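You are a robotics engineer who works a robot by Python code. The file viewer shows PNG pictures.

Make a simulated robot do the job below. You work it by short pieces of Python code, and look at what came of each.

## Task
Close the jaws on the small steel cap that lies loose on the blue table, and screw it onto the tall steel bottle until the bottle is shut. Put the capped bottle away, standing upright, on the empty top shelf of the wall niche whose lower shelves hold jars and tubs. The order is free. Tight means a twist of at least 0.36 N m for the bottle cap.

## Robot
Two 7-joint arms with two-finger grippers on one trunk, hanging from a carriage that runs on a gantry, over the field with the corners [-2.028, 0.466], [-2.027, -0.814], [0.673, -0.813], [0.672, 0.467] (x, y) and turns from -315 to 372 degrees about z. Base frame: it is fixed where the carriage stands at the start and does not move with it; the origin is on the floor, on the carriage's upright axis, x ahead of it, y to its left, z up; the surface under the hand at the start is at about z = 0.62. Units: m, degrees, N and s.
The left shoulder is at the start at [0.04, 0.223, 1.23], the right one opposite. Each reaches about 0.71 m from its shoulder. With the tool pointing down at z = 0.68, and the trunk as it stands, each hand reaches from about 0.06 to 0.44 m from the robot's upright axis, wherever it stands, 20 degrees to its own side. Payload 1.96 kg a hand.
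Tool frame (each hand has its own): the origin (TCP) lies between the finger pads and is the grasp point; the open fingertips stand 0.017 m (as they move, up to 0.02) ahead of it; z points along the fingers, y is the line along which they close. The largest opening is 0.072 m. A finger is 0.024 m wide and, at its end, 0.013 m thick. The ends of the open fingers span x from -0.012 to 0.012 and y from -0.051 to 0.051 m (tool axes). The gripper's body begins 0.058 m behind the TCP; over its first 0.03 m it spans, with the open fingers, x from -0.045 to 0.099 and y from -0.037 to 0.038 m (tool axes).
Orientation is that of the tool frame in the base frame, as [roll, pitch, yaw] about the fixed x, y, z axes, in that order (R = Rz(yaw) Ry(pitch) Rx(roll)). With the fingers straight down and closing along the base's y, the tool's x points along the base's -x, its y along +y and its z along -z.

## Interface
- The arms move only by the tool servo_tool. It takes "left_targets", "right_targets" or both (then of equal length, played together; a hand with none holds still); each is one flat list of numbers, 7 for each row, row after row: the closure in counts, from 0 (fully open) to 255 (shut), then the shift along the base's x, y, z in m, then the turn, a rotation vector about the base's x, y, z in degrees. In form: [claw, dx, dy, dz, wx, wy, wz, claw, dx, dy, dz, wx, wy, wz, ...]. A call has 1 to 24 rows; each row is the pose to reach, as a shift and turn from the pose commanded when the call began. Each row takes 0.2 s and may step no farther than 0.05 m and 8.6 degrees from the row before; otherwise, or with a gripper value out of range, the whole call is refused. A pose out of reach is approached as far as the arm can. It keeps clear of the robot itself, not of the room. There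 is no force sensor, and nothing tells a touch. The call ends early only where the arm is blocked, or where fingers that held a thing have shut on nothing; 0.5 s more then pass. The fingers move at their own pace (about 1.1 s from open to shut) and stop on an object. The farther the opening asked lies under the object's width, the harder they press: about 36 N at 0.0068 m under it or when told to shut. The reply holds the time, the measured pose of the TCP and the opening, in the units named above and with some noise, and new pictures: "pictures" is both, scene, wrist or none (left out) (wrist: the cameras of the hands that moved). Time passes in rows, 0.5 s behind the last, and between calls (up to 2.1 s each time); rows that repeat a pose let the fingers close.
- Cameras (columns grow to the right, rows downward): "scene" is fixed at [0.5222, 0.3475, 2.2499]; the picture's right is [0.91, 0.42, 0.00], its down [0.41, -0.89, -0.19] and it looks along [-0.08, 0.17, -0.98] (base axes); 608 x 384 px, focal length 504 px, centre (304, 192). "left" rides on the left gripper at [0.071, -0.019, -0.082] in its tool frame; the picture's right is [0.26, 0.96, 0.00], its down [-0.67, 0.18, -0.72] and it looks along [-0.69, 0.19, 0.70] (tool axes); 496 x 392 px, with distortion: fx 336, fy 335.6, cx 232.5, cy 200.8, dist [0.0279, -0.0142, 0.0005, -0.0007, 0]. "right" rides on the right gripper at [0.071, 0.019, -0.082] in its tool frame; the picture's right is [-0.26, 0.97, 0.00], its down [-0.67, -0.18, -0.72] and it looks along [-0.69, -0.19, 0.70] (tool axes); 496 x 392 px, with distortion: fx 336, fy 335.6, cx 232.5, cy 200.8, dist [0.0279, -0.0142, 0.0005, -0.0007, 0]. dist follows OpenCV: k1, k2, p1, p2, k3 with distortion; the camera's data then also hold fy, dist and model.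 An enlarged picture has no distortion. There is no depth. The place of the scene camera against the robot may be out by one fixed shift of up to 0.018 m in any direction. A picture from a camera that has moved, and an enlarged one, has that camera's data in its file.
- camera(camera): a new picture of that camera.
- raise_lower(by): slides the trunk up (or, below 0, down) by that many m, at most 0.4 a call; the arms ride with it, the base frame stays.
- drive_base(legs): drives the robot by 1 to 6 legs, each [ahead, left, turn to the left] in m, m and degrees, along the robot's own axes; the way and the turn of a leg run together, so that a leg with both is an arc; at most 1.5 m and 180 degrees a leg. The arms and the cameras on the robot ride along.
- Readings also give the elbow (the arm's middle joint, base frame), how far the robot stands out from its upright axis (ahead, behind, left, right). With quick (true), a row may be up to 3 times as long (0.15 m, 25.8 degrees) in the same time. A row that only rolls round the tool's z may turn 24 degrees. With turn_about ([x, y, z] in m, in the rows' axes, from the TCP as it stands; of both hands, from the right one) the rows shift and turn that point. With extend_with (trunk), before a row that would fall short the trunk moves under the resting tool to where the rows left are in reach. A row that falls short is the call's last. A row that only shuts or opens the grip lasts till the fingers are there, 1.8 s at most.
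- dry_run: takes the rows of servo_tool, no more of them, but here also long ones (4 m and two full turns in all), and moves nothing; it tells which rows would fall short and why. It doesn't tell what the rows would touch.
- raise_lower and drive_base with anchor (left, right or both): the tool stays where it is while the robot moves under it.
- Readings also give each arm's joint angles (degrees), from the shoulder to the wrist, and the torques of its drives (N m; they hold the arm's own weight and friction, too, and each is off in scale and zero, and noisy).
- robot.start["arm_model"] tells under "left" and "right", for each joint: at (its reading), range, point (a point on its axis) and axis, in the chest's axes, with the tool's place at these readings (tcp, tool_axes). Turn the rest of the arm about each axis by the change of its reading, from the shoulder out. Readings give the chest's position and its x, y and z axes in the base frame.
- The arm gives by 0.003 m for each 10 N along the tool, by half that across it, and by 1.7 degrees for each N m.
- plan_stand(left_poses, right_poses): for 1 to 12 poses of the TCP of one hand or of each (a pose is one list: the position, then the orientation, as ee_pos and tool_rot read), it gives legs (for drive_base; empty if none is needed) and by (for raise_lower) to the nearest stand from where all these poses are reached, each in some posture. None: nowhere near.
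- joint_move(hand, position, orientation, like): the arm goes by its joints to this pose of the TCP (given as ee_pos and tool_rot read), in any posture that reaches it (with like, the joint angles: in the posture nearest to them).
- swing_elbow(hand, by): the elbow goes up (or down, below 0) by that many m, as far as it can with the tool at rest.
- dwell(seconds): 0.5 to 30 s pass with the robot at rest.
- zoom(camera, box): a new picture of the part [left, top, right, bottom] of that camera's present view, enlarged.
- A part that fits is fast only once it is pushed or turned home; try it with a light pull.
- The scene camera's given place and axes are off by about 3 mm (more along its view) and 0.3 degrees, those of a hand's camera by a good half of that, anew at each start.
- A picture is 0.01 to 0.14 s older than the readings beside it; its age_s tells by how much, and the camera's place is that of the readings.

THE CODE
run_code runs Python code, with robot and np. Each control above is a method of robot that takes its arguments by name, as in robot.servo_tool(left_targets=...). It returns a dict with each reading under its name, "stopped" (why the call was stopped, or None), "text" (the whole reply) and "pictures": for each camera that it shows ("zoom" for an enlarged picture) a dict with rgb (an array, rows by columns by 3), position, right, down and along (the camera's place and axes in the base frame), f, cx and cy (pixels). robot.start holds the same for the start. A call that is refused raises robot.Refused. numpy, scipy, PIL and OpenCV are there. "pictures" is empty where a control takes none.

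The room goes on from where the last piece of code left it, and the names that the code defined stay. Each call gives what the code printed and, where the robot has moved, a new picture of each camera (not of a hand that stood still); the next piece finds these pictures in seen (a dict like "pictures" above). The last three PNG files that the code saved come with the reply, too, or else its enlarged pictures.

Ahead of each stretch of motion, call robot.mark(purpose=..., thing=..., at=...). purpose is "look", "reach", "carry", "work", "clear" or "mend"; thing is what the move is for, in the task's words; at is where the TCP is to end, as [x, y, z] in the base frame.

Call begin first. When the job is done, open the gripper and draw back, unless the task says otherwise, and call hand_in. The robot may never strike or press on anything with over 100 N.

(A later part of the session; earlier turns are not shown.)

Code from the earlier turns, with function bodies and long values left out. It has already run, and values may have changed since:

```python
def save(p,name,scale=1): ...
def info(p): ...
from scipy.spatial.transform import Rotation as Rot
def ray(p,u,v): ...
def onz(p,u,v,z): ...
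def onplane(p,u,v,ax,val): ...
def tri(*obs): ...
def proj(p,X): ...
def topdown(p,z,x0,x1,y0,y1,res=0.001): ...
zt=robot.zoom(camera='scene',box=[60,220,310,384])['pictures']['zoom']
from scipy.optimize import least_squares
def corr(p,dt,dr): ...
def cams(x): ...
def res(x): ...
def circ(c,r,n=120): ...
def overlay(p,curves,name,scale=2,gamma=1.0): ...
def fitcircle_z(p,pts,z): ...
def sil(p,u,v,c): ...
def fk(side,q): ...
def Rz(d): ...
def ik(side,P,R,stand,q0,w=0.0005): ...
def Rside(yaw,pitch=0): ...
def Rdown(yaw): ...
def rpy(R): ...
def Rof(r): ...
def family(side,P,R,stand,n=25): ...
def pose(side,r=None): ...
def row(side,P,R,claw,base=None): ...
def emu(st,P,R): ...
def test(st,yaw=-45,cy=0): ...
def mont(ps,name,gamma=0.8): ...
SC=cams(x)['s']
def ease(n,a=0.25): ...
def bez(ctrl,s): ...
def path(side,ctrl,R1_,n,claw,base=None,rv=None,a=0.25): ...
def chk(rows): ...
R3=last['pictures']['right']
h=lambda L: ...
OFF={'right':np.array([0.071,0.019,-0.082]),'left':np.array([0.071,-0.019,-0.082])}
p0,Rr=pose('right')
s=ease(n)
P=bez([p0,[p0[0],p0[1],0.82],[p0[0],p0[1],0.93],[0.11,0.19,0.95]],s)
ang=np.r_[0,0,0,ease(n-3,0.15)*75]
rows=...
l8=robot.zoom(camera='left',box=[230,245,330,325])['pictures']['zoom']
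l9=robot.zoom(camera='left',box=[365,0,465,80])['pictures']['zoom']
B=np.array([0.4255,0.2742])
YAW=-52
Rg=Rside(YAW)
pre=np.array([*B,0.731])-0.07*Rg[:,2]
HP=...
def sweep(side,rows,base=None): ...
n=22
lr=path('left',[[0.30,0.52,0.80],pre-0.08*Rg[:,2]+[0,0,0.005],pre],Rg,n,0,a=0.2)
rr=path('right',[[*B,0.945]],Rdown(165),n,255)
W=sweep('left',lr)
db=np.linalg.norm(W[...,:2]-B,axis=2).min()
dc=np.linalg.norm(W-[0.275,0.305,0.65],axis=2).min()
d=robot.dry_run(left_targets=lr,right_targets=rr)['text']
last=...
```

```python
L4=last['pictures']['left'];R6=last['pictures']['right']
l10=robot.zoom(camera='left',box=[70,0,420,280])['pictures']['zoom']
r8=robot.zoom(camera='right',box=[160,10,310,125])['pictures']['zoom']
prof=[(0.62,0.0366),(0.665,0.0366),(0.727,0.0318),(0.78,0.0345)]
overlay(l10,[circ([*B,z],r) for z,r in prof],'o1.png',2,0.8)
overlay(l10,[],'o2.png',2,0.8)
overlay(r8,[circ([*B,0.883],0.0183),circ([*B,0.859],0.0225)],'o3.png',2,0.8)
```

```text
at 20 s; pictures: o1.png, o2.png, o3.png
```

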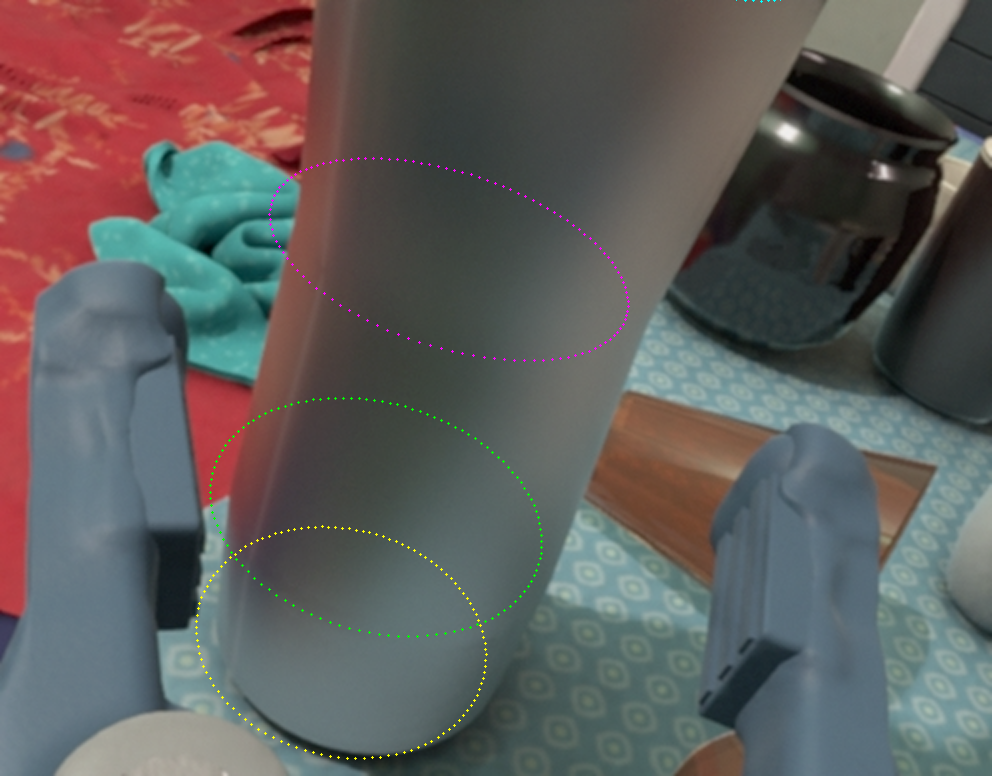

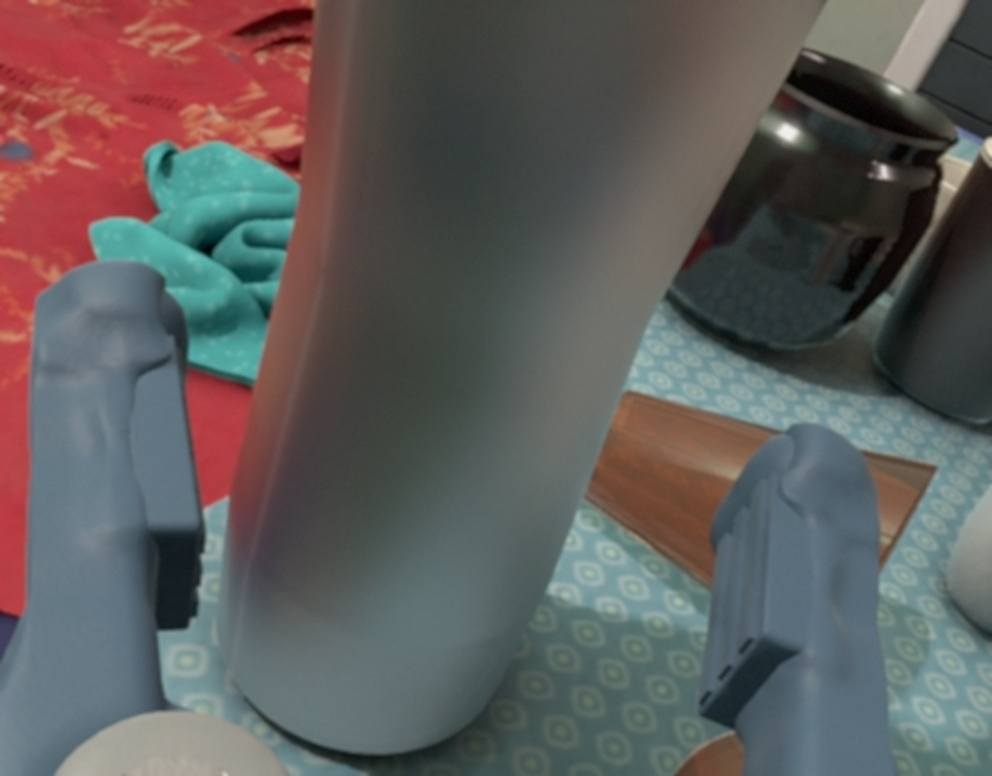

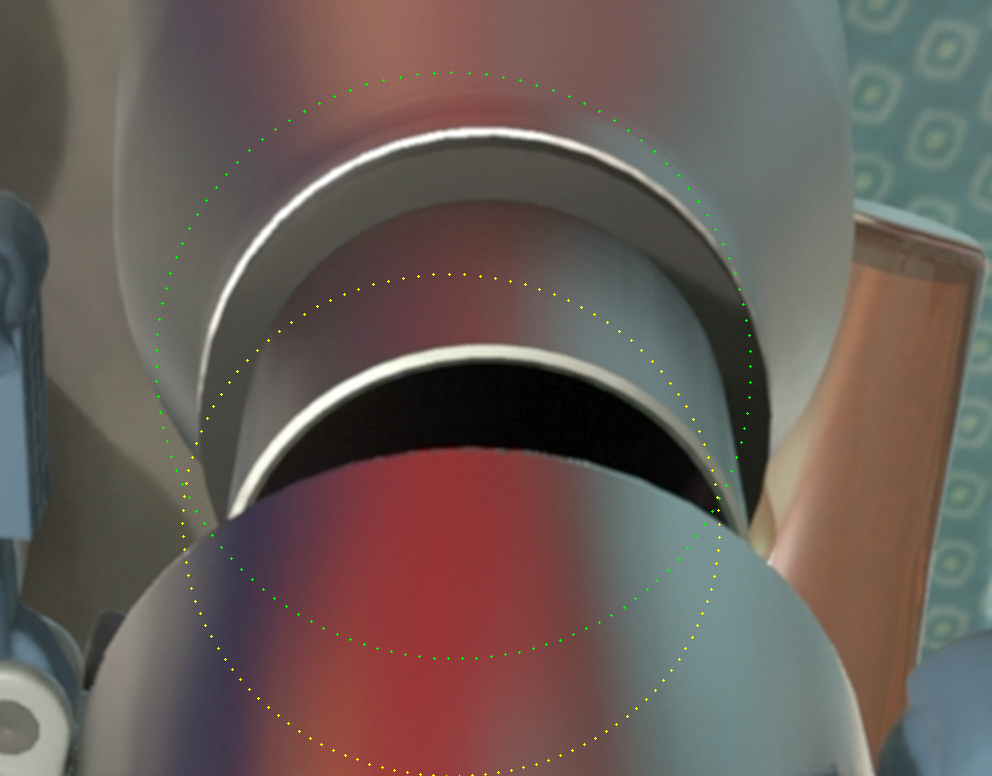

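```python
Ls=h([(316,5),(309,100),(299,200),(292,240),(270,325),(248,415),(230,500),(220,600)])
Rs=h([(820,10),(767,112),(718,200),(668,290),(625,390),(590,485),(548,590),(518,652)])
bt=h([(243,694),(280,724),(330,746),(385,754),(440,742),(478,715)])
def f(x):
    c=x[:2];r=[]
    for uv in Ls+Rs:
        z,rr=sil(l10,*uv,c);r.append((rr-np.interp(z,[0.62,0.665,0.727,0.78],[0.0366,0.0366,0.0318,0.0347])*x[3])/0.0003)
    for uv in bt: r.append((np.linalg.norm(onz(l10,*uv,x[2])[:2]-c)-0.0364*x[3])/0.0007)
    r.append((x[2]-0.621)/0.002);r.append((x[3]-1)/0.02)
    return r
s=least_squares(f,[*B,0.62,1]);print(s.x,np.round(s.fun,1))
Bl=s.x[:2]
mp=h([(228,517),(262,452),(330,390),(400,357),(485,344),(570,357),(640,392),(705,452),(745,525)])
cp=h([(198,410),(210,325),(260,230),(350,160),(480,127),(610,155),(700,220),(755,315),(772,410)])
for z in (0.879,0.881,0.883,0.885,0.887): print(z,fitcircle_z(r8,mp,z),fitcircle_z(r8,cp,z-0.024))
def toolcam(p,side,R):
    q=dict(p);q['position']=OFF[side]
    for k in ('right','down','along'): q[k]=R.T@np.array(p[k])
    return q
Pl,Rl=pose('left');Pr,Rr=pose('right')
tl=np.array(l10['position'])-Rl@OFF['left'];tr=np.array(r8['position'])-Rr@OFF['right']
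print('tcp by cam',tl,tr,'bottle in left tool',Rl.T@(np.array([*Bl,0.73])-tl))
r9=robot.zoom(camera='right',box=[120,65,350,245])['pictures']['zoom']
overlay(r9,[circ([tr[0],tr[1],tr[2]-0.0235],0.0224),circ([tr[0],tr[1],tr[2]+0.0085],0.0224)],'o1.png',2,0.8)
overlay(r9,[],'o2.png',2,0.8)
def seg(a,b,n=25): return np.linspace(a,b,n)
pads=[np.vstack([seg([.012,y,.017],[.012,y,-.017]),seg([-.012,y,.017],[-.012,y,-.017]),seg([.012,y,-.017],[-.012,y,-.017])])@Rl.T+tl for y in(-.036,.036)]
overlay(l10,pads,'o3.png',2,0.8)
```

```text
[0.4227 0.2701 0.6208 1.0089] [ 0.4 -0.3  0.1 -0.6  0.3  0.6  0.7 -1.4 -0.9  0.3 -0.  -0.3  0.1  0.5
 -0.1  0.7  0.6 -0.  -0.2  0.1 -0.2 -0.6 -0.1  0.4]
0.879 (array([0.4182, 0.2758]), np.float64(0.019318447646549136), np.float64(6.152011650798781e-05)) (array([0.4201, 0.2746]), np.float64(0.02253217678119271), np.float64(5.217845624747484e-05))
0.881 (array([0.4191, 0.2753]), np.float64(0.019054173396932904), np.float64(6.067852804687517e-05)) (array([0.4209, 0.2741]), np.float64(0.022267403846036524), np.float64(5.1565313400863914e-05))
0.883 (array([0.4201, 0.2747]), np.float64(0.01878989914732814), np.float64(5.9836939585741704e-05)) (array([0.4217, 0.2737]), np.float64(0.022002630910890154), np.float64(5.095217055423439e-05))
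0.885 (array([0.421 , 0.2741]), np.float64(0.018525624897729725), np.float64(5.899535112459953e-05)) (array([0.4225, 0.2732]), np.float64(0.021737857975740876), np.float64(5.033902770760556e-05))
0.887 (array([0.422 , 0.2736]), np.float64(0.018261350648102203), np.float64(5.8153762663505195e-05)) (array([0.4233, 0.2727]), np.float64(0.021473085040587286), np.float64(4.972588486100325e-05))
tcp by cam [0.3832 0.3292 0.7323] [0.4251 0.2718 0.943 ] bottle in left tool [-0.0025  0.0049  0.0709]
at 20 s; pictures: o1.png, o2.png, o3.png
```

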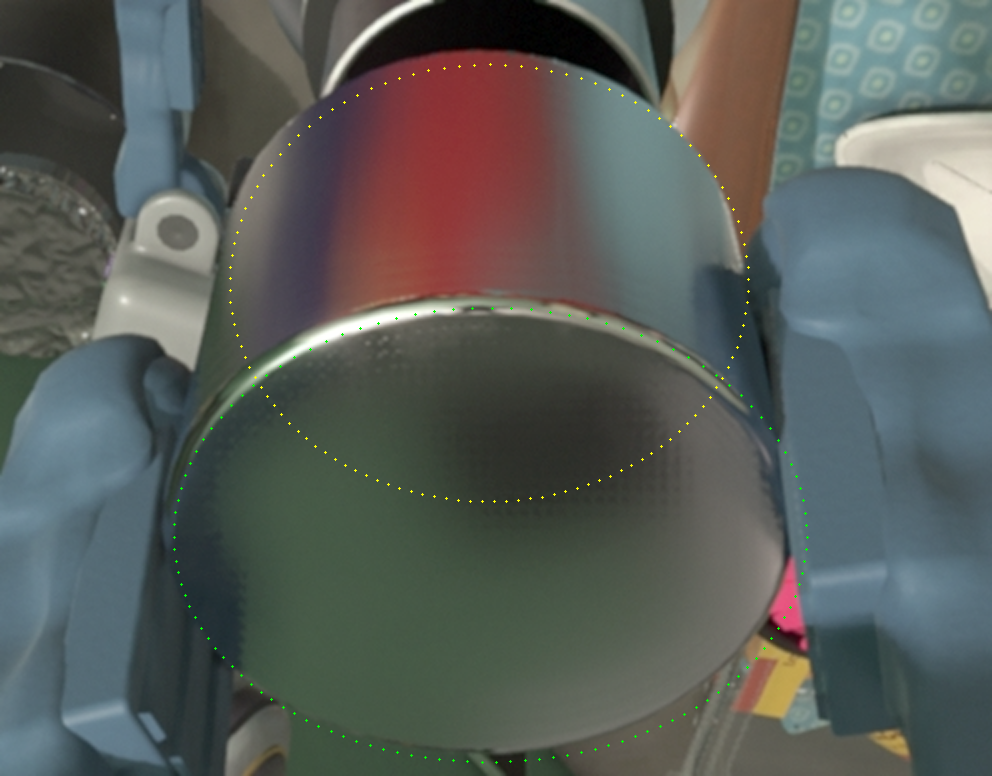

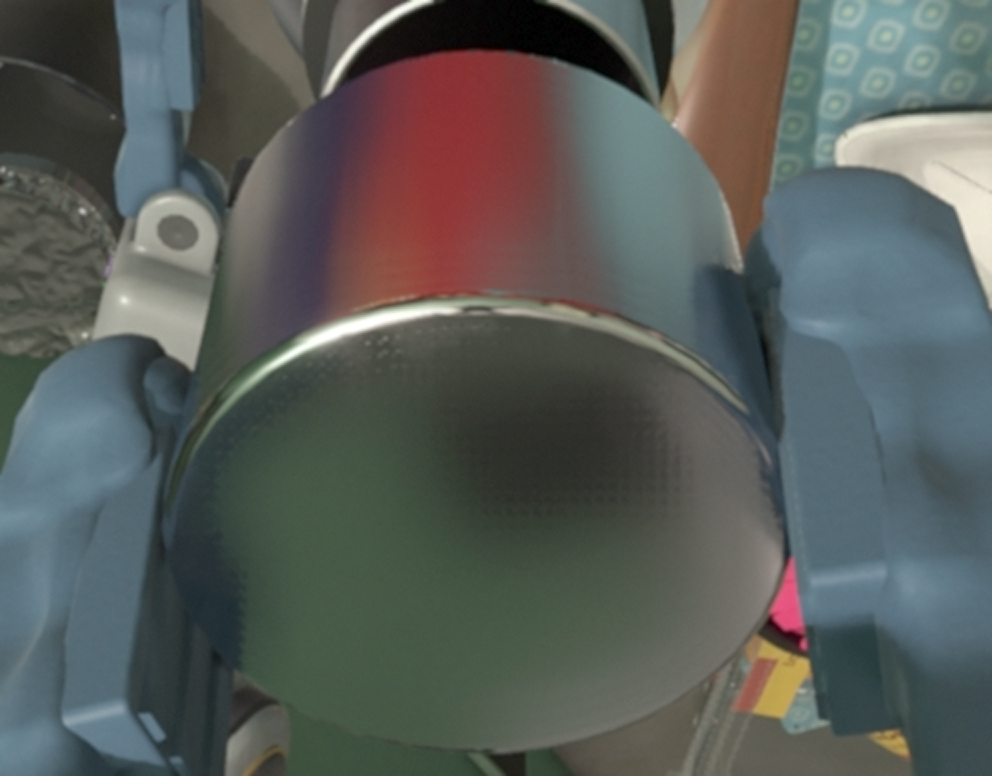

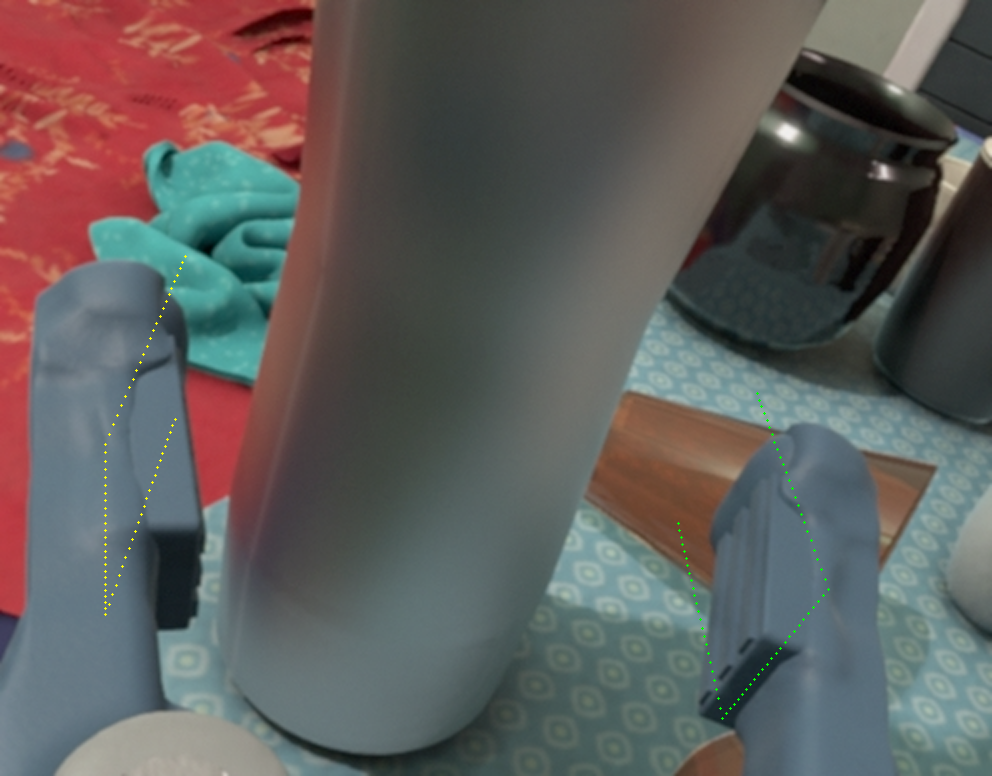

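```python
lt=toolcam(l10,'left',Rl)
for xx in (0.008,0.010,0.012):
    print(xx)
    for nm,uv,sg in [('L rear top',(201,528),1),('L rear bot',(196,622),-1),('L front top',(186,355),1),('R rear top',(761,640),1),('R rear bot',(700,713),-1),('R front top',(775,470),1),('R front bot',(713,555),-1)]:
        print('   ',nm,onplane(lt,*h([uv])[0],0,sg*xx))
lt0=toolcam(L4,'left',Rl)
print('pivots',onplane(lt0,128,292,0,0.016),onplane(lt0,360,320,0,0.016))
ct=h([(166,520),(195,415),(260,350),(360,307),(480,293),(600,307),(700,354),(768,435),(786,530),(755,625),(680,700),(580,742),(490,752),(390,740),(290,700),(205,620)])
cb=h([(232,205),(270,145),(325,97),(400,60),(480,49),(560,60),(630,90),(680,130),(722,195)])
for dz in (0.006,0.007,0.008,0.009):
    c,r,e=fitcircle_z(r9,ct,tr[2]+dz);print('top',dz,c-tr[:2],r,e)
for dz in (-0.023,-0.024,-0.025,-0.026):
    c,r,e=fitcircle_z(r9,cb,tr[2]+dz);print('bot',dz,c-tr[:2],r,e)
```

```text
0.008
    L rear top [ 0.008  -0.0265 -0.0212]
    L rear bot [-0.008  -0.0263 -0.0192]
    L front top [ 0.008 -0.033  0.004]
    R rear top [ 0.008   0.0292 -0.0221]
    R rear bot [-0.008   0.0306 -0.02  ]
    R front top [0.008  0.0382 0.007 ]
    R front bot [-0.008   0.0377  0.0072]
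0.01
    L rear top [ 0.01   -0.0263 -0.0231]
    L rear bot [-0.01   -0.0265 -0.0176]
    L front top [ 0.01   -0.0326  0.0012]
    R rear top [ 0.01    0.0277 -0.024 ]
    R rear bot [-0.01    0.0318 -0.0184]
    R front top [0.01   0.0364 0.0042]
    R front bot [-0.01    0.0391  0.0094]
0.012
    L rear top [ 0.012 -0.026 -0.025]
    L rear bot [-0.012  -0.0267 -0.016 ]
    L front top [ 0.012  -0.0321 -0.0015]
    R rear top [ 0.012   0.0262 -0.0259]
    R rear bot [-0.012   0.0331 -0.0169]
    R front top [0.012  0.0346 0.0014]
    R front bot [-0.012   0.0405  0.0117]
pivots [ 0.016  -0.0226 -0.0529] [ 0.016   0.0218 -0.0524]
top 0.006 [-0.0005  0.0012] 0.02287365561151297 0.00035855948379007375
top 0.007 [0.0003 0.0007] 0.022573306244332746 0.0003538513113894492
top 0.008 [0.0012 0.0002] 0.022272956877152434 0.0003491431389888263
top 0.009 [ 0.002  -0.0003] 0.021972607509978346 0.0003444349665881943
bot -0.023 [ 0.0019 -0.0003] 0.02195647330466955 0.00010102040200329352
bot -0.024 [0.0013 0.    ] 0.022165270711015556 0.00010198106620624037
bot -0.025 [0.0008 0.0004] 0.022374068117363546 0.00010294173040917072
bot -0.026 [0.0002 0.0007] 0.022582865523716536 0.00010390239461211681
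at 20 s; pictures: none, as the robot has not moved
```

```python
dl=Rg@np.array([-0.0035,0.0040,0.0660])
robot.mark(purpose='reach',thing='tall steel bottle',at=list(map(float,tl+dl)))
lr=path('left',[tl+Rg@[-0.0035,0.004,0.012],tl+Rg@[-0.0035,0.004,0.025],tl+dl],Rg,7,0,base=(tl,Rg),a=0.45)
last=robot.servo_tool(left_targets=lr,pictures='wrist');print(last['stopped'],last['left_ee_pos'],last['left_opening'])
l11=robot.zoom(camera='left',box=[40,40,420,340])['pictures']['zoom']
r10=robot.zoom(camera='right',box=[160,10,310,125])['pictures']['zoom']
overlay(l11,[],'o1.png',2,0.8)
overlay(r10,[circ([0.4210,0.2741,0.885],0.01853),circ([0.4209,0.2741,0.857],0.02227)],'o2.png',2,0.8)
print(r10['position'],r8['position'])
```

```text
None [0.4213, 0.2751, 0.7288] 0.0721
[0.4886 0.2357 1.0253] [0.4887 0.2354 1.0252]
at 22 s; pictures: scene, left, o1.png, o2.png
```

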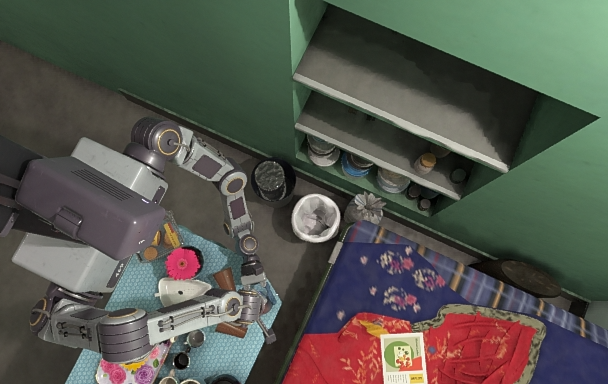

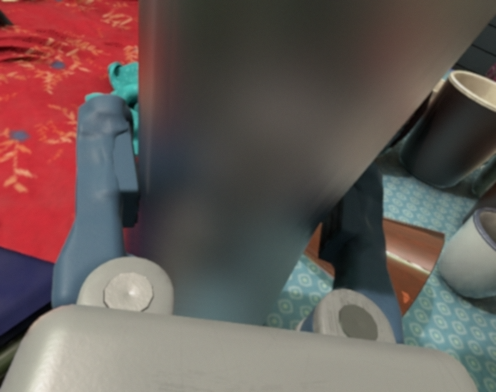

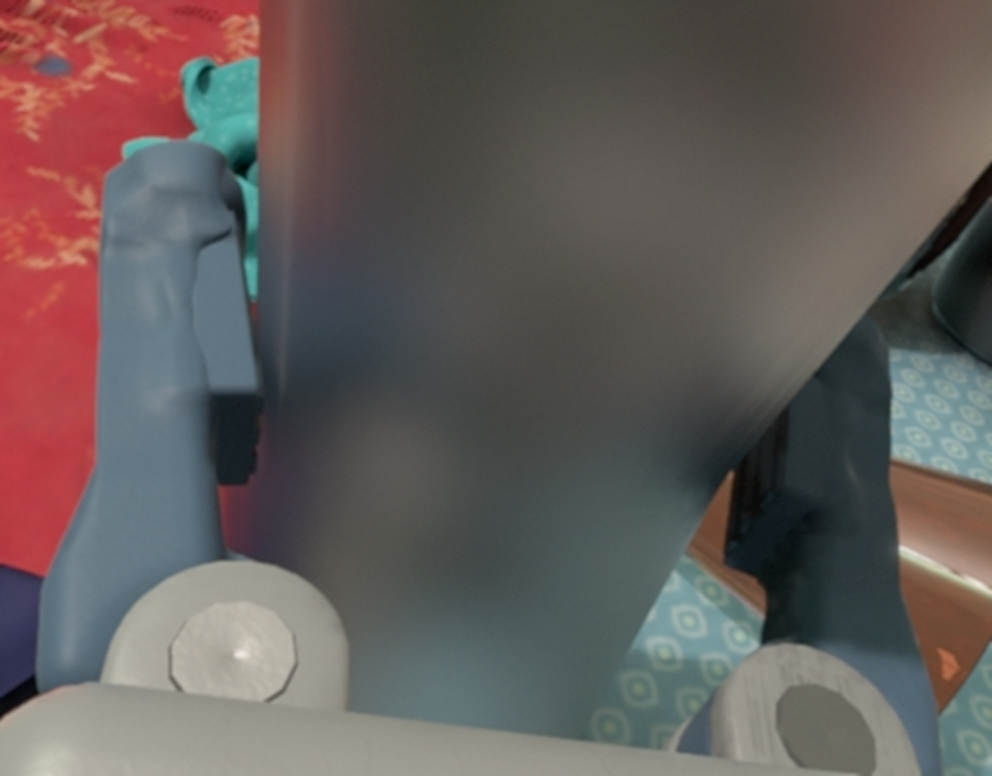

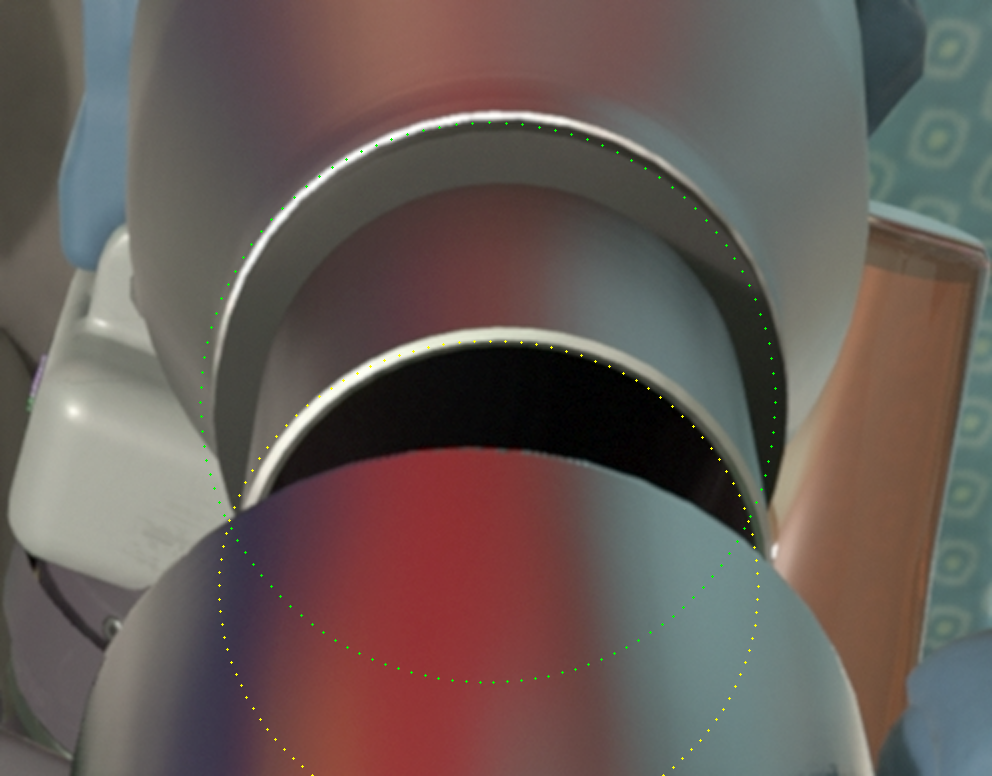

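```python
last=robot.servo_tool(left_targets=[255,0,0,0,0,0,0],pictures='wrist');print(last['text'])
r11=robot.zoom(camera='right',box=[160,10,310,125])['pictures']['zoom']
overlay(r11,[circ([0.4210,0.2741,0.885],0.01853),circ([0.4209,0.2741,0.857],0.02227)],'o2.png',2,0.8)
print(r11['position'])
```

```text
t: 23.0
left_ee_pos: [0.4208, 0.2748, 0.7289]
left_tool_rot: [-46.6, -89.8, 174.3]
left_opening: 0.0639
left_joint angles: [34.2, 10.1, 66.4, 49.2, -55.2, -12.6, 66.9]
left_joint torques: [10.84, -3.33, 1.57, 2.58, -1.91, -0.46, 0.02]
left_elbow: [0.2093, 0.5568, 0.9107]
right_ee_pos: [0.4241, 0.2727, 0.945]
right_tool_rot: [179.9, -0.2, -15.0]
right_opening: 0.0449
right_joint angles: [136.3, -10.9, 32.7, 94.5, 20.2, -40.9, -147.4]
right_joint torques: [12.98, 2.93, 2.75, -3.39, 0.16, 0.05, 0.09]
right_elbow: [0.2622, 0.1485, 1.2964]
left joints allow a turn about the tool's z of: [310.0, -170.0]
trunk travel left (down, up): [-0.452, 0.388]
robot x, y, heading: [0.0334, 0.3053, -0.1]
stands out: [0.486, 0.094, 0.317, 0.282]
chest position: [0.0319, 0.3079, 1.1296]
chest axes: [[1.0, 0.0003, 0.0], [-0.0003, 1.0, 0.0], [0.0, 0.0, 1.0]]
[0.4885 0.2355 1.0253]
at 23 s; pictures: scene, left, o2.png
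```

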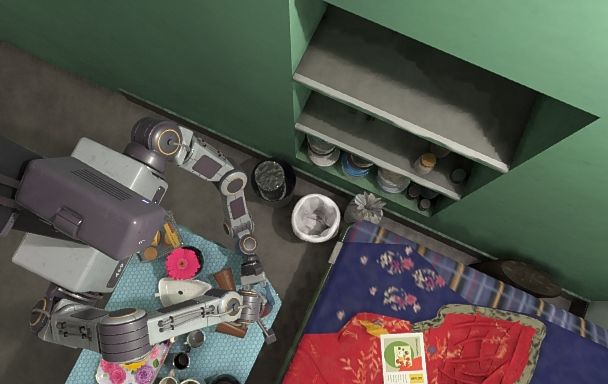

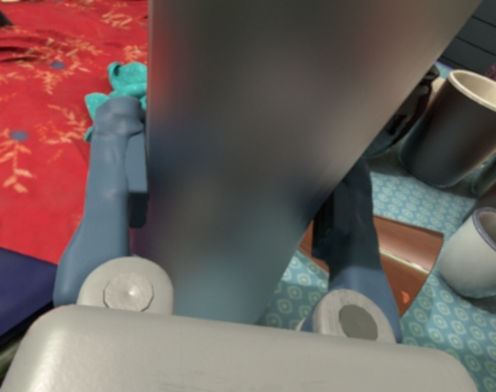

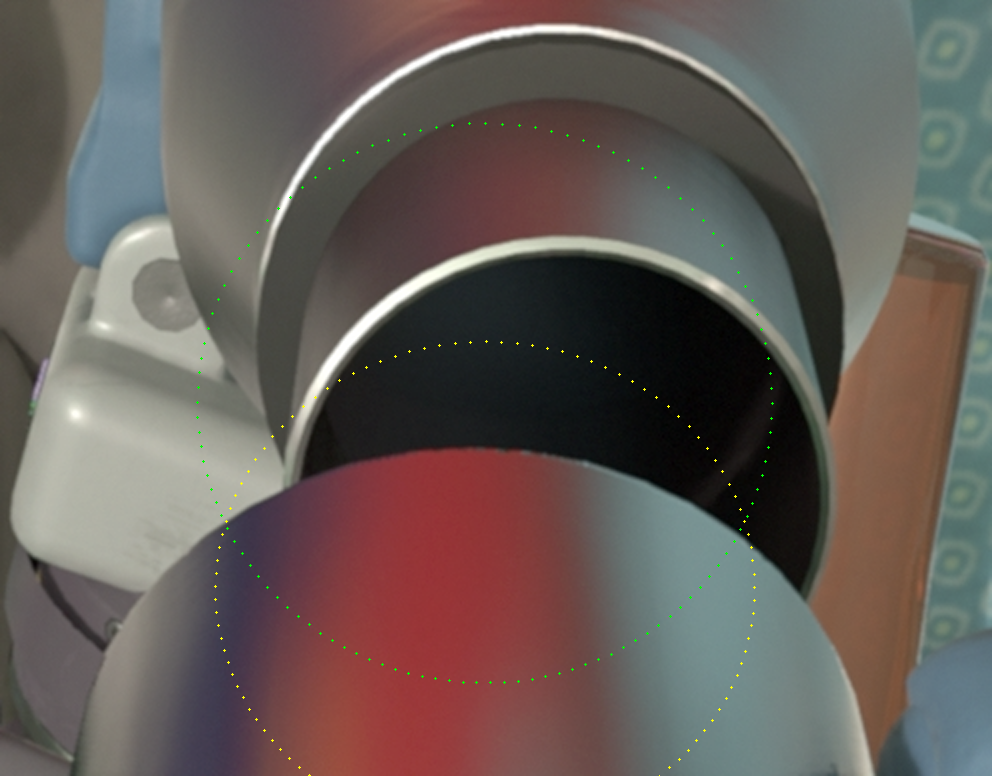

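```python
mp2=h([(285,475),(300,405),(345,330),(420,270),(490,243),(560,235),(640,247),(720,283),(785,345),(825,425),(835,500),(825,560),(812,592)])
cp2=h([(258,320),(272,225),(325,130),(420,55),(550,23),(680,52),(770,117),(825,205),(844,310)])
print(fitcircle_z(r11,mp2,0.885),fitcircle_z(r11,cp2,0.857),fitcircle_z(r11,mp2,0.886),fitcircle_z(r11,cp2,0.858))
l12=robot.zoom(camera='left',box=[40,40,420,340])['pictures']['zoom']
overlay(l12,[],'o1.png',2,0.7)
r12=robot.zoom(camera='right',box=[120,0,340,170])['pictures']['zoom']
overlay(r12,[],'o2.png',2,0.8)
s5=robot.zoom(camera='scene',box=[215,255,305,335])['pictures']['zoom']
overlay(s5,[],'o3.png',2,0.8)
print(l11['position'],l12['position'])
```

```text
(array([0.4243, 0.2666]), np.float64(0.018449157410548176), np.float64(9.941160263975555e-05)) (array([0.4241, 0.2665]), np.float64(0.022145152429254907), np.float64(7.773624713301353e-05)) (array([0.4248, 0.2664]), np.float64(0.01831765949599881), np.float64(9.870303811630848e-05)) (array([0.4245, 0.2663]), np.float64(0.022013571012565025), np.float64(7.727435618154297e-05))
[0.3858 0.3501 0.7986] [0.3853 0.3497 0.7987]
at 23 s; pictures: o1.png, o2.png, o3.png
```

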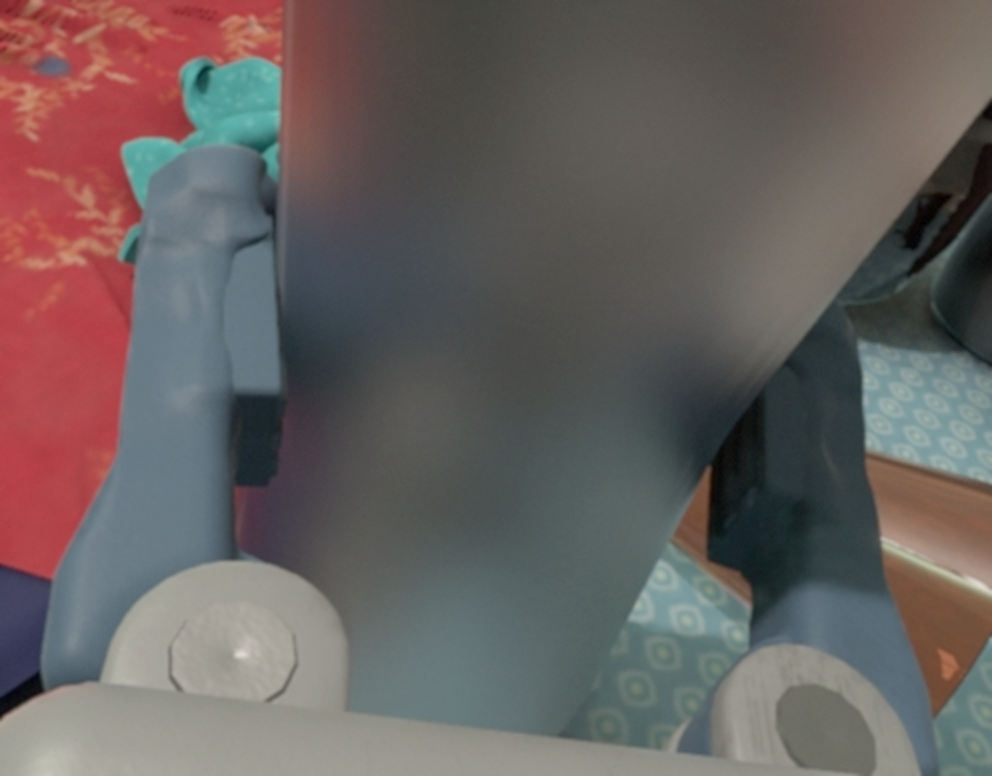

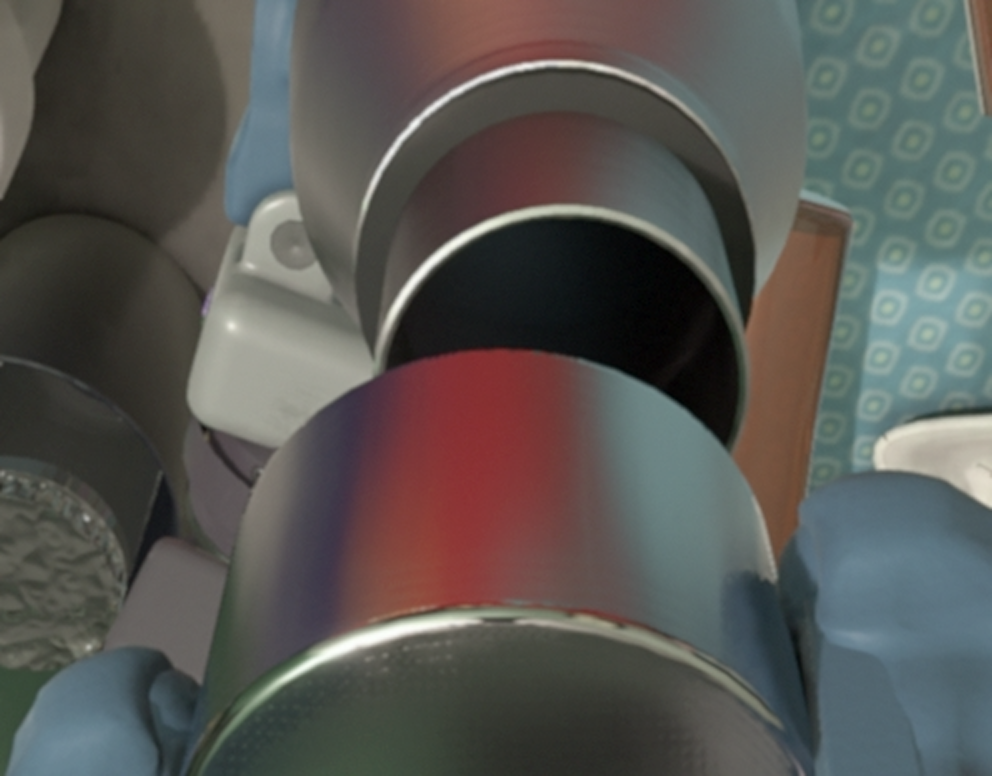

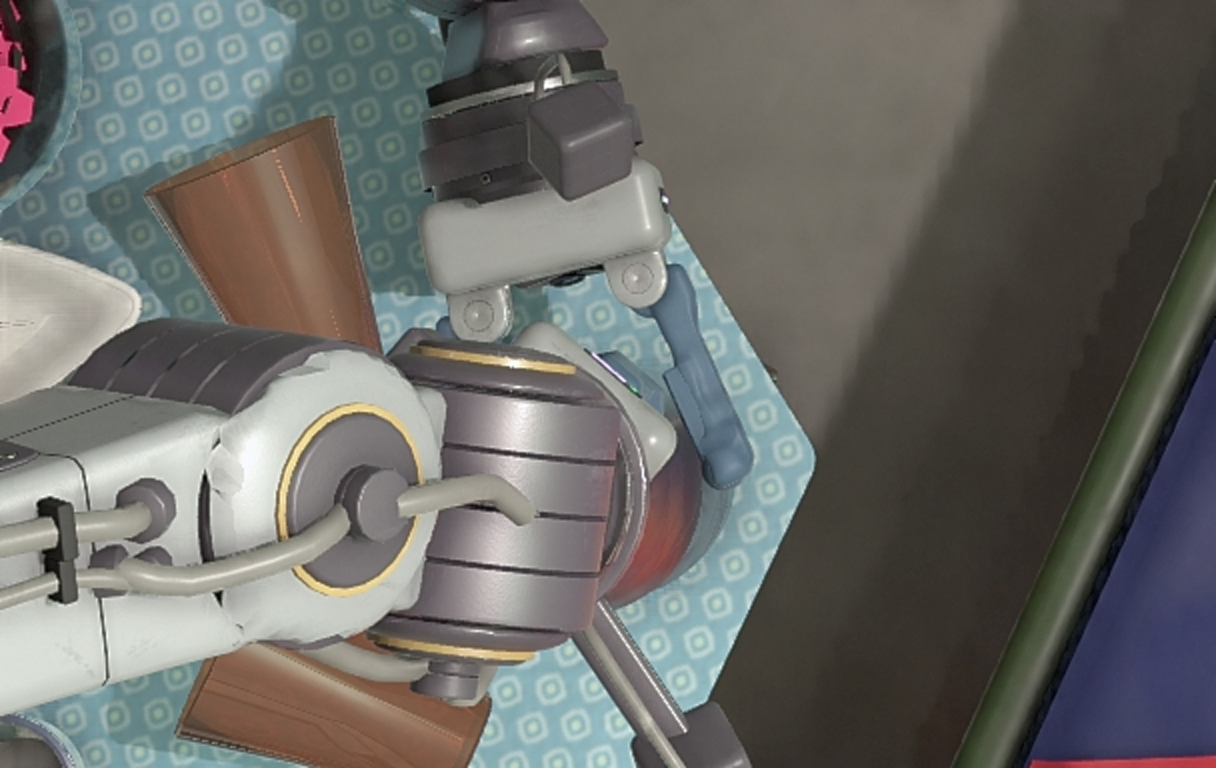

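```python
def fitb(p,pts,tilt=True):
    def f(x):
        r=[]
        for uv in pts:
            z,_=sil(p,*uv,x[:2]);c=x[:2]+x[2:4]*(z-0.727)
            z,rr=sil(p,*uv,c);r.append((rr-np.interp(z,[0.62,0.665,0.727,0.78],[0.0366,0.0366,0.0318,0.0347])*1.005)/0.0003)
        return r+list(x[2:4]/(0.1 if tilt else 1e-4))
    s=least_squares(f,[*Bl,0,0]);return s.x[:2],np.degrees(s.x[2:]),np.round(s.fun,1)
a=h([(259,10),(258,150),(258,280),(985,170),(900,272),(820,365),(735,468),(685,555),(635,637),(590,725)])
b=h([(283,10),(280,100),(278,175),(985,108),(915,195),(838,295),(760,395),(710,465),(672,533),(625,620),(590,690),(563,732)])
for t in (True,False): print(fitb(l11,a,t));print(fitb(l12,b,t))
T=[robot.camera(camera='right') for i in range(6)]
print(T[0].keys())
print([t['pictures']['right']['position'] for t in T])
```

```text
(array([0.4224, 0.2694]), array([-0.2757,  0.8022]), array([-0.1,  0.1,  0.1,  0.4,  0.3, -0.5, -0.5,  0.6, -1.1,  0.9, -0. ,
        0.1]))
(array([0.4252, 0.2641]), array([-0.1899, -1.3114]), array([ 0.4, -0. , -0.6,  0.5, -0.1,  0.1,  0. , -0. , -0.7, -0.9,  0.4,
        0.6, -0. , -0.2]))
(array([0.4224, 0.2696]), array([-0.0002, -0.    ]), array([ 0.2,  0.1, -0.4,  1. ,  0.7, -0.3, -0.6,  0.4, -1.5,  0.2, -0. ,
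       -0. ]))
(array([0.4253, 0.2634]), array([-0.0006, -0.0001]), array([-0.3, -0.2, -0.2,  1.5,  0.8,  0.8,  0.5, -0.1, -1.1, -1.8, -1. ,
       -0.1, -0.1, -0. ]))
dict_keys(['stopped', 'text', 'taken', 'pictures'])
[array([0.4885, 0.2355, 1.0253]), array([0.4885, 0.2355, 1.0253]), array([0.4885, 0.2355, 1.0253]), array([0.4885, 0.2355, 1.0253]), array([0.4885, 0.2355, 1.0253]), array([0.4885, 0.2355, 1.0253])]
at 23 s; pictures: none, as the robot has not moved
```

```python
robot.mark(purpose='carry',thing='small steel cap',at=[0.423,0.2665,0.886])
def rep(side='right'):
    P,R=pose(side);c=last['pictures'].get(side)
    t=np.array(c['position'])-R@OFF[side] if c else None
    print('stop',last['stopped'],'pos',P,'bycam',t,'rot',last[side+'_tool_rot'],'open',last['left_opening'],last['right_opening'])
    print('  Rq',last['right_joint angles'],'\n  Rt',last['right_joint torques'],'\n  Lt',last['left_joint torques'])
rr=[]
for d in [(-0.001,-0.0027,-0.005),(-0.002,-0.0054,-0.017),(-0.002,-0.0054,-0.027),(-0.002,-0.0054,-0.031)]: rr+=[255,*d,0,0,0]
last=robot.servo_tool(right_targets=rr,pictures='wrist');rep()
r13=robot.zoom(camera='right',box=[150,30,310,155])['pictures']['zoom']
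overlay(r13,[circ([0.4241,0.2666,0.885],0.01853),circ([0.4241,0.2665,0.857],0.02215)],'o2.png',2,0.8)
```

```text
stop None pos [0.4228 0.2687 0.9133] bycam [0.4227 0.268  0.9114] rot [179.9, -0.2, -15.0] open 0.0639 0.0449
  Rq [132.1, -11.7, 30.8, 95.3, 19.2, -36.0, -147.3] 
  Rt [12.77, 2.43, 2.7, -2.72, 0.11, 0.13, 0.11] 
  Lt [10.46, -3.46, 1.93, 2.2, -2.13, -0.67, 0.06]
at 24 s; pictures: scene, right, left, o2.png
```

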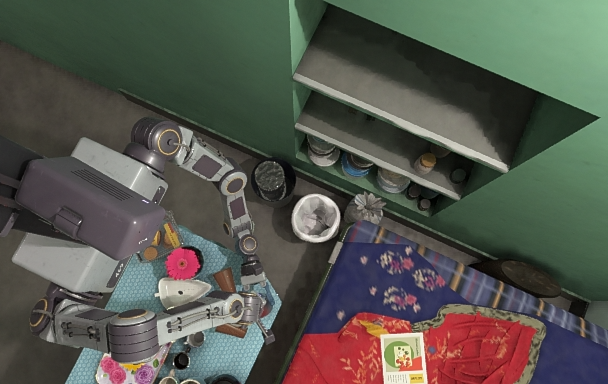

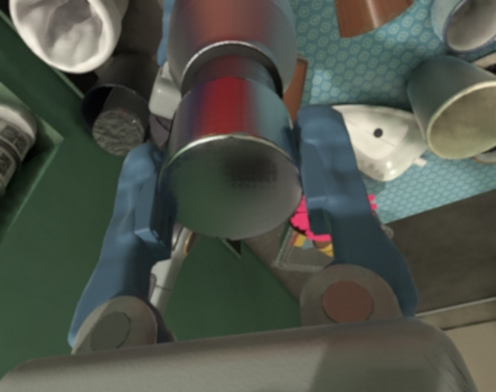

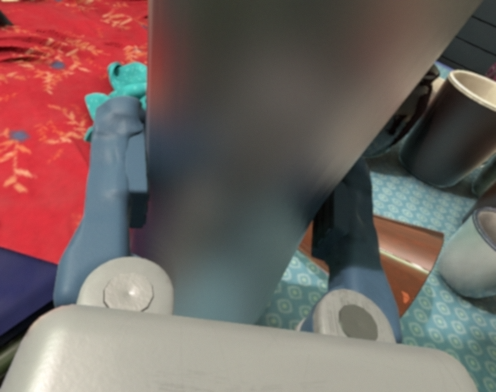

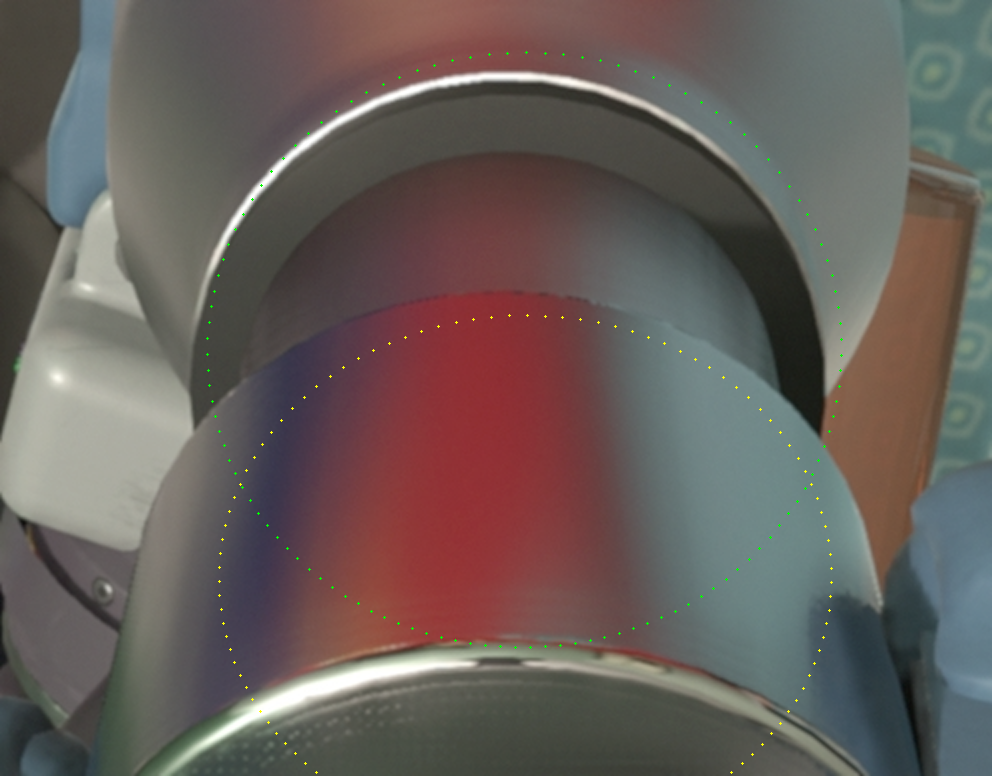

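```python
from scipy.optimize import brentq
def fitR(p,pts,R,z0=0.80,z1=0.93):
    z=brentq(lambda z:fitcircle_z(p,pts,z)[1]-R,z0,z1);c,r,e=fitcircle_z(p,pts,z);return np.r_[c,z],e
cp3=h([(190,375),(205,278),(255,187),(340,116),(420,83),(510,71),(600,83),(680,118),(755,184),(808,270),(826,365)])
cb3=h([(150,510),(190,440),(240,383),(320,329),(400,302),(500,291),(600,302),(690,335),(770,385),(825,445),(862,515)])
print('collar',fitR(r13,cp3,0.0222),fitcircle_z(r13,cp3,0.857));print('cap',fitR(r13,cb3,0.0224),fitcircle_z(r13,cb3,0.9114-0.0248))
```

```text
collar (array([0.4239, 0.2679, 0.8579]), np.float64(4.044131871930252e-05)) (array([0.4235, 0.2682]), np.float64(0.0223418529721943), np.float64(4.069972958687379e-05))
cap (array([0.4235, 0.2684, 0.8872]), np.float64(6.817750157903214e-05)) (array([0.4231, 0.2686]), np.float64(0.02253118134179845), np.float64(6.857677015664286e-05))
at 24 s; pictures: none, as the robot has not moved
```

```python
rr=[]
for dz in (-0.003,-0.009,-0.015,-0.020,-0.023): rr+=[255,0.0004,-0.0005,dz,0,0,0]
last=robot.servo_tool(right_targets=rr,pictures='wrist');rep()
r14=robot.zoom(camera='right',box=[150,30,310,155])['pictures']['zoom']
overlay(r14,[circ([0.4239,0.2679,0.8579],0.0222)],'o2.png',2,0.8)
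```

```text
stop None pos [0.4254 0.2678 0.8925] bycam [0.4246 0.2672 0.8922] rot [179.9, 0.0, -14.9] open 0.0639 0.0449
  Rq [128.8, -12.6, 29.3, 94.0, 18.5, -33.9, -147.4] 
  Rt [11.4, 2.01, 2.23, -2.52, 0.12, 0.47, 0.16] 
  Lt [10.2, -3.41, 1.71, 2.29, -2.14, -0.7, -0.02]
at 26 s; pictures: scene, right, left, o2.png
```

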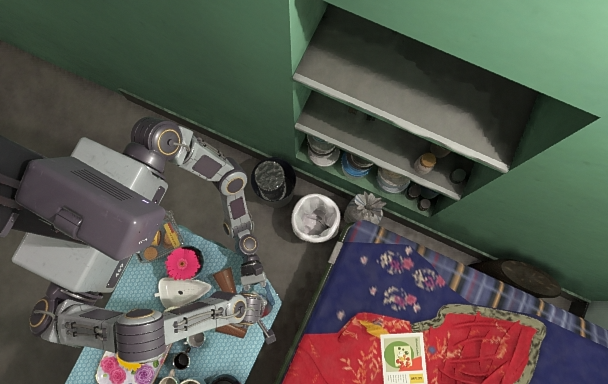

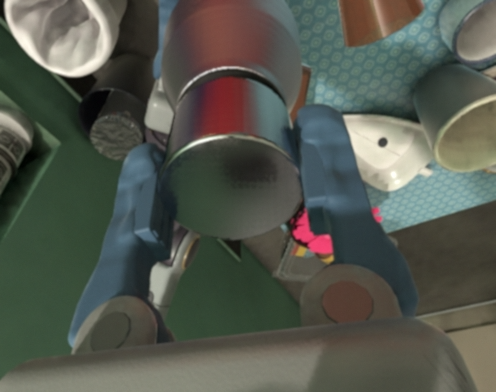

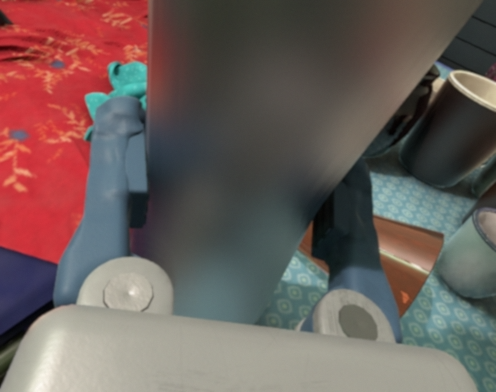

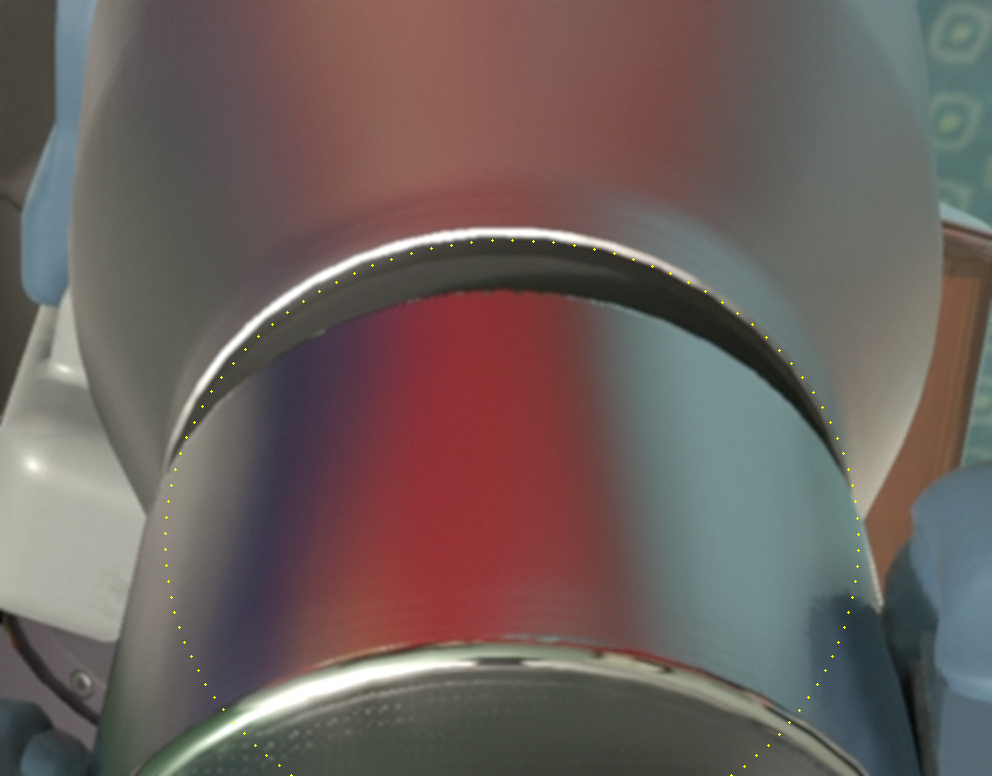

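```python
def jac(side,q):
    q=np.array(q,float);p,R,_=fk(side,q);J=np.zeros((6,7))
    for i in range(7):
        d=q.copy();d[i]+=0.01;p2,R2,_=fk(side,d)
        J[:3,i]=(p2-p)/np.radians(0.01);J[3:,i]=Rot.from_matrix(R2@R.T).as_rotvec()/np.radians(0.01)
    return J
T0=np.array([12.77,2.43,2.7,-2.6,0.15,0.1,0.09])
def wrench(side='right',t0=None):
    J=jac(side,last[side+'_joint angles']);dt=np.array(last[side+'_joint torques'])-(T0 if t0 is None else t0)
    w=1/np.array([.3,.3,.15,.15,.04,.04,.03])
    A=np.vstack([J.T*w[:,None],np.diag([1/30,1/30,1/30,1/0.4,1/0.4,1/2])])
    return np.linalg.lstsq(A,np.r_[dt*w,np.zeros(6)],rcond=None)[0]
print('wrench by hand',wrench())
cp4=h([(168,450),(200,378),(255,315),(330,265),(410,237),(500,227),(600,238),(690,273),(770,335),(825,412)])
print('collar',fitR(r14,cp4,0.0222),fitcircle_z(r14,cp4,0.8585));print('cap',fitR(r14,cb3,0.0224))
```

```text
wrench by hand [ 2.2035  0.6631 -5.4555  0.0685  0.0498 -0.0681]
collar (array([0.425 , 0.2679, 0.8581]), np.float64(4.3397558712893026e-05)) (array([0.4251, 0.2678]), np.float64(0.02213272504333547), np.float64(4.3266046601060964e-05))
cap (array([0.4254, 0.2675, 0.8678]), np.float64(7.038016085129729e-05))
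at 26 s; pictures: none, as the robot has not moved
```

```python
robot.mark(purpose='work',thing='small steel cap',at=[0.4245,0.2675,0.887])
TURN=0
def twist(angs,dz,dxy=(0,0)):
    global last,TURN
    rr=[]
    for a in angs:
        k=a/angs[-1];rr+=[255,dxy[0]*k,dxy[1]*k,dz*k,0,0,-float(a)]
    last=robot.servo_tool(right_targets=rr,pictures='wrist');TURN+=angs[-1]
    print('TURN',TURN);rep();print('  wrench',wrench(),'left',last['left_ee_pos'])
    return robot.zoom(camera='right',box=[150,30,310,155])['pictures']['zoom']
r15=twist([8,24,44,64,84,104,120],-0.001)
overlay(r15,[],'o2.png',2,0.8)
```

```text
TURN 120
stop None pos [0.425  0.2694 0.8919] bycam [0.4235 0.2686 0.8896] rot [-179.7, 0.2, -134.4] open 0.0639 0.0449
  Rq [117.0, -1.0, 50.2, 90.2, 49.7, -26.4, -44.3] 
  Rt [11.17, 0.89, 4.75, -1.39, 0.22, -0.23, 0.16] 
  Lt [12.09, -1.6, 2.22, 1.93, -1.93, 0.09, 0.17]
  wrench [-5.873   4.4082  1.8058 -1.0811 -0.6651 -0.0936] left [0.4201, 0.2753, 0.7285]
at 27 s; pictures: scene, right, left, o2.png
```

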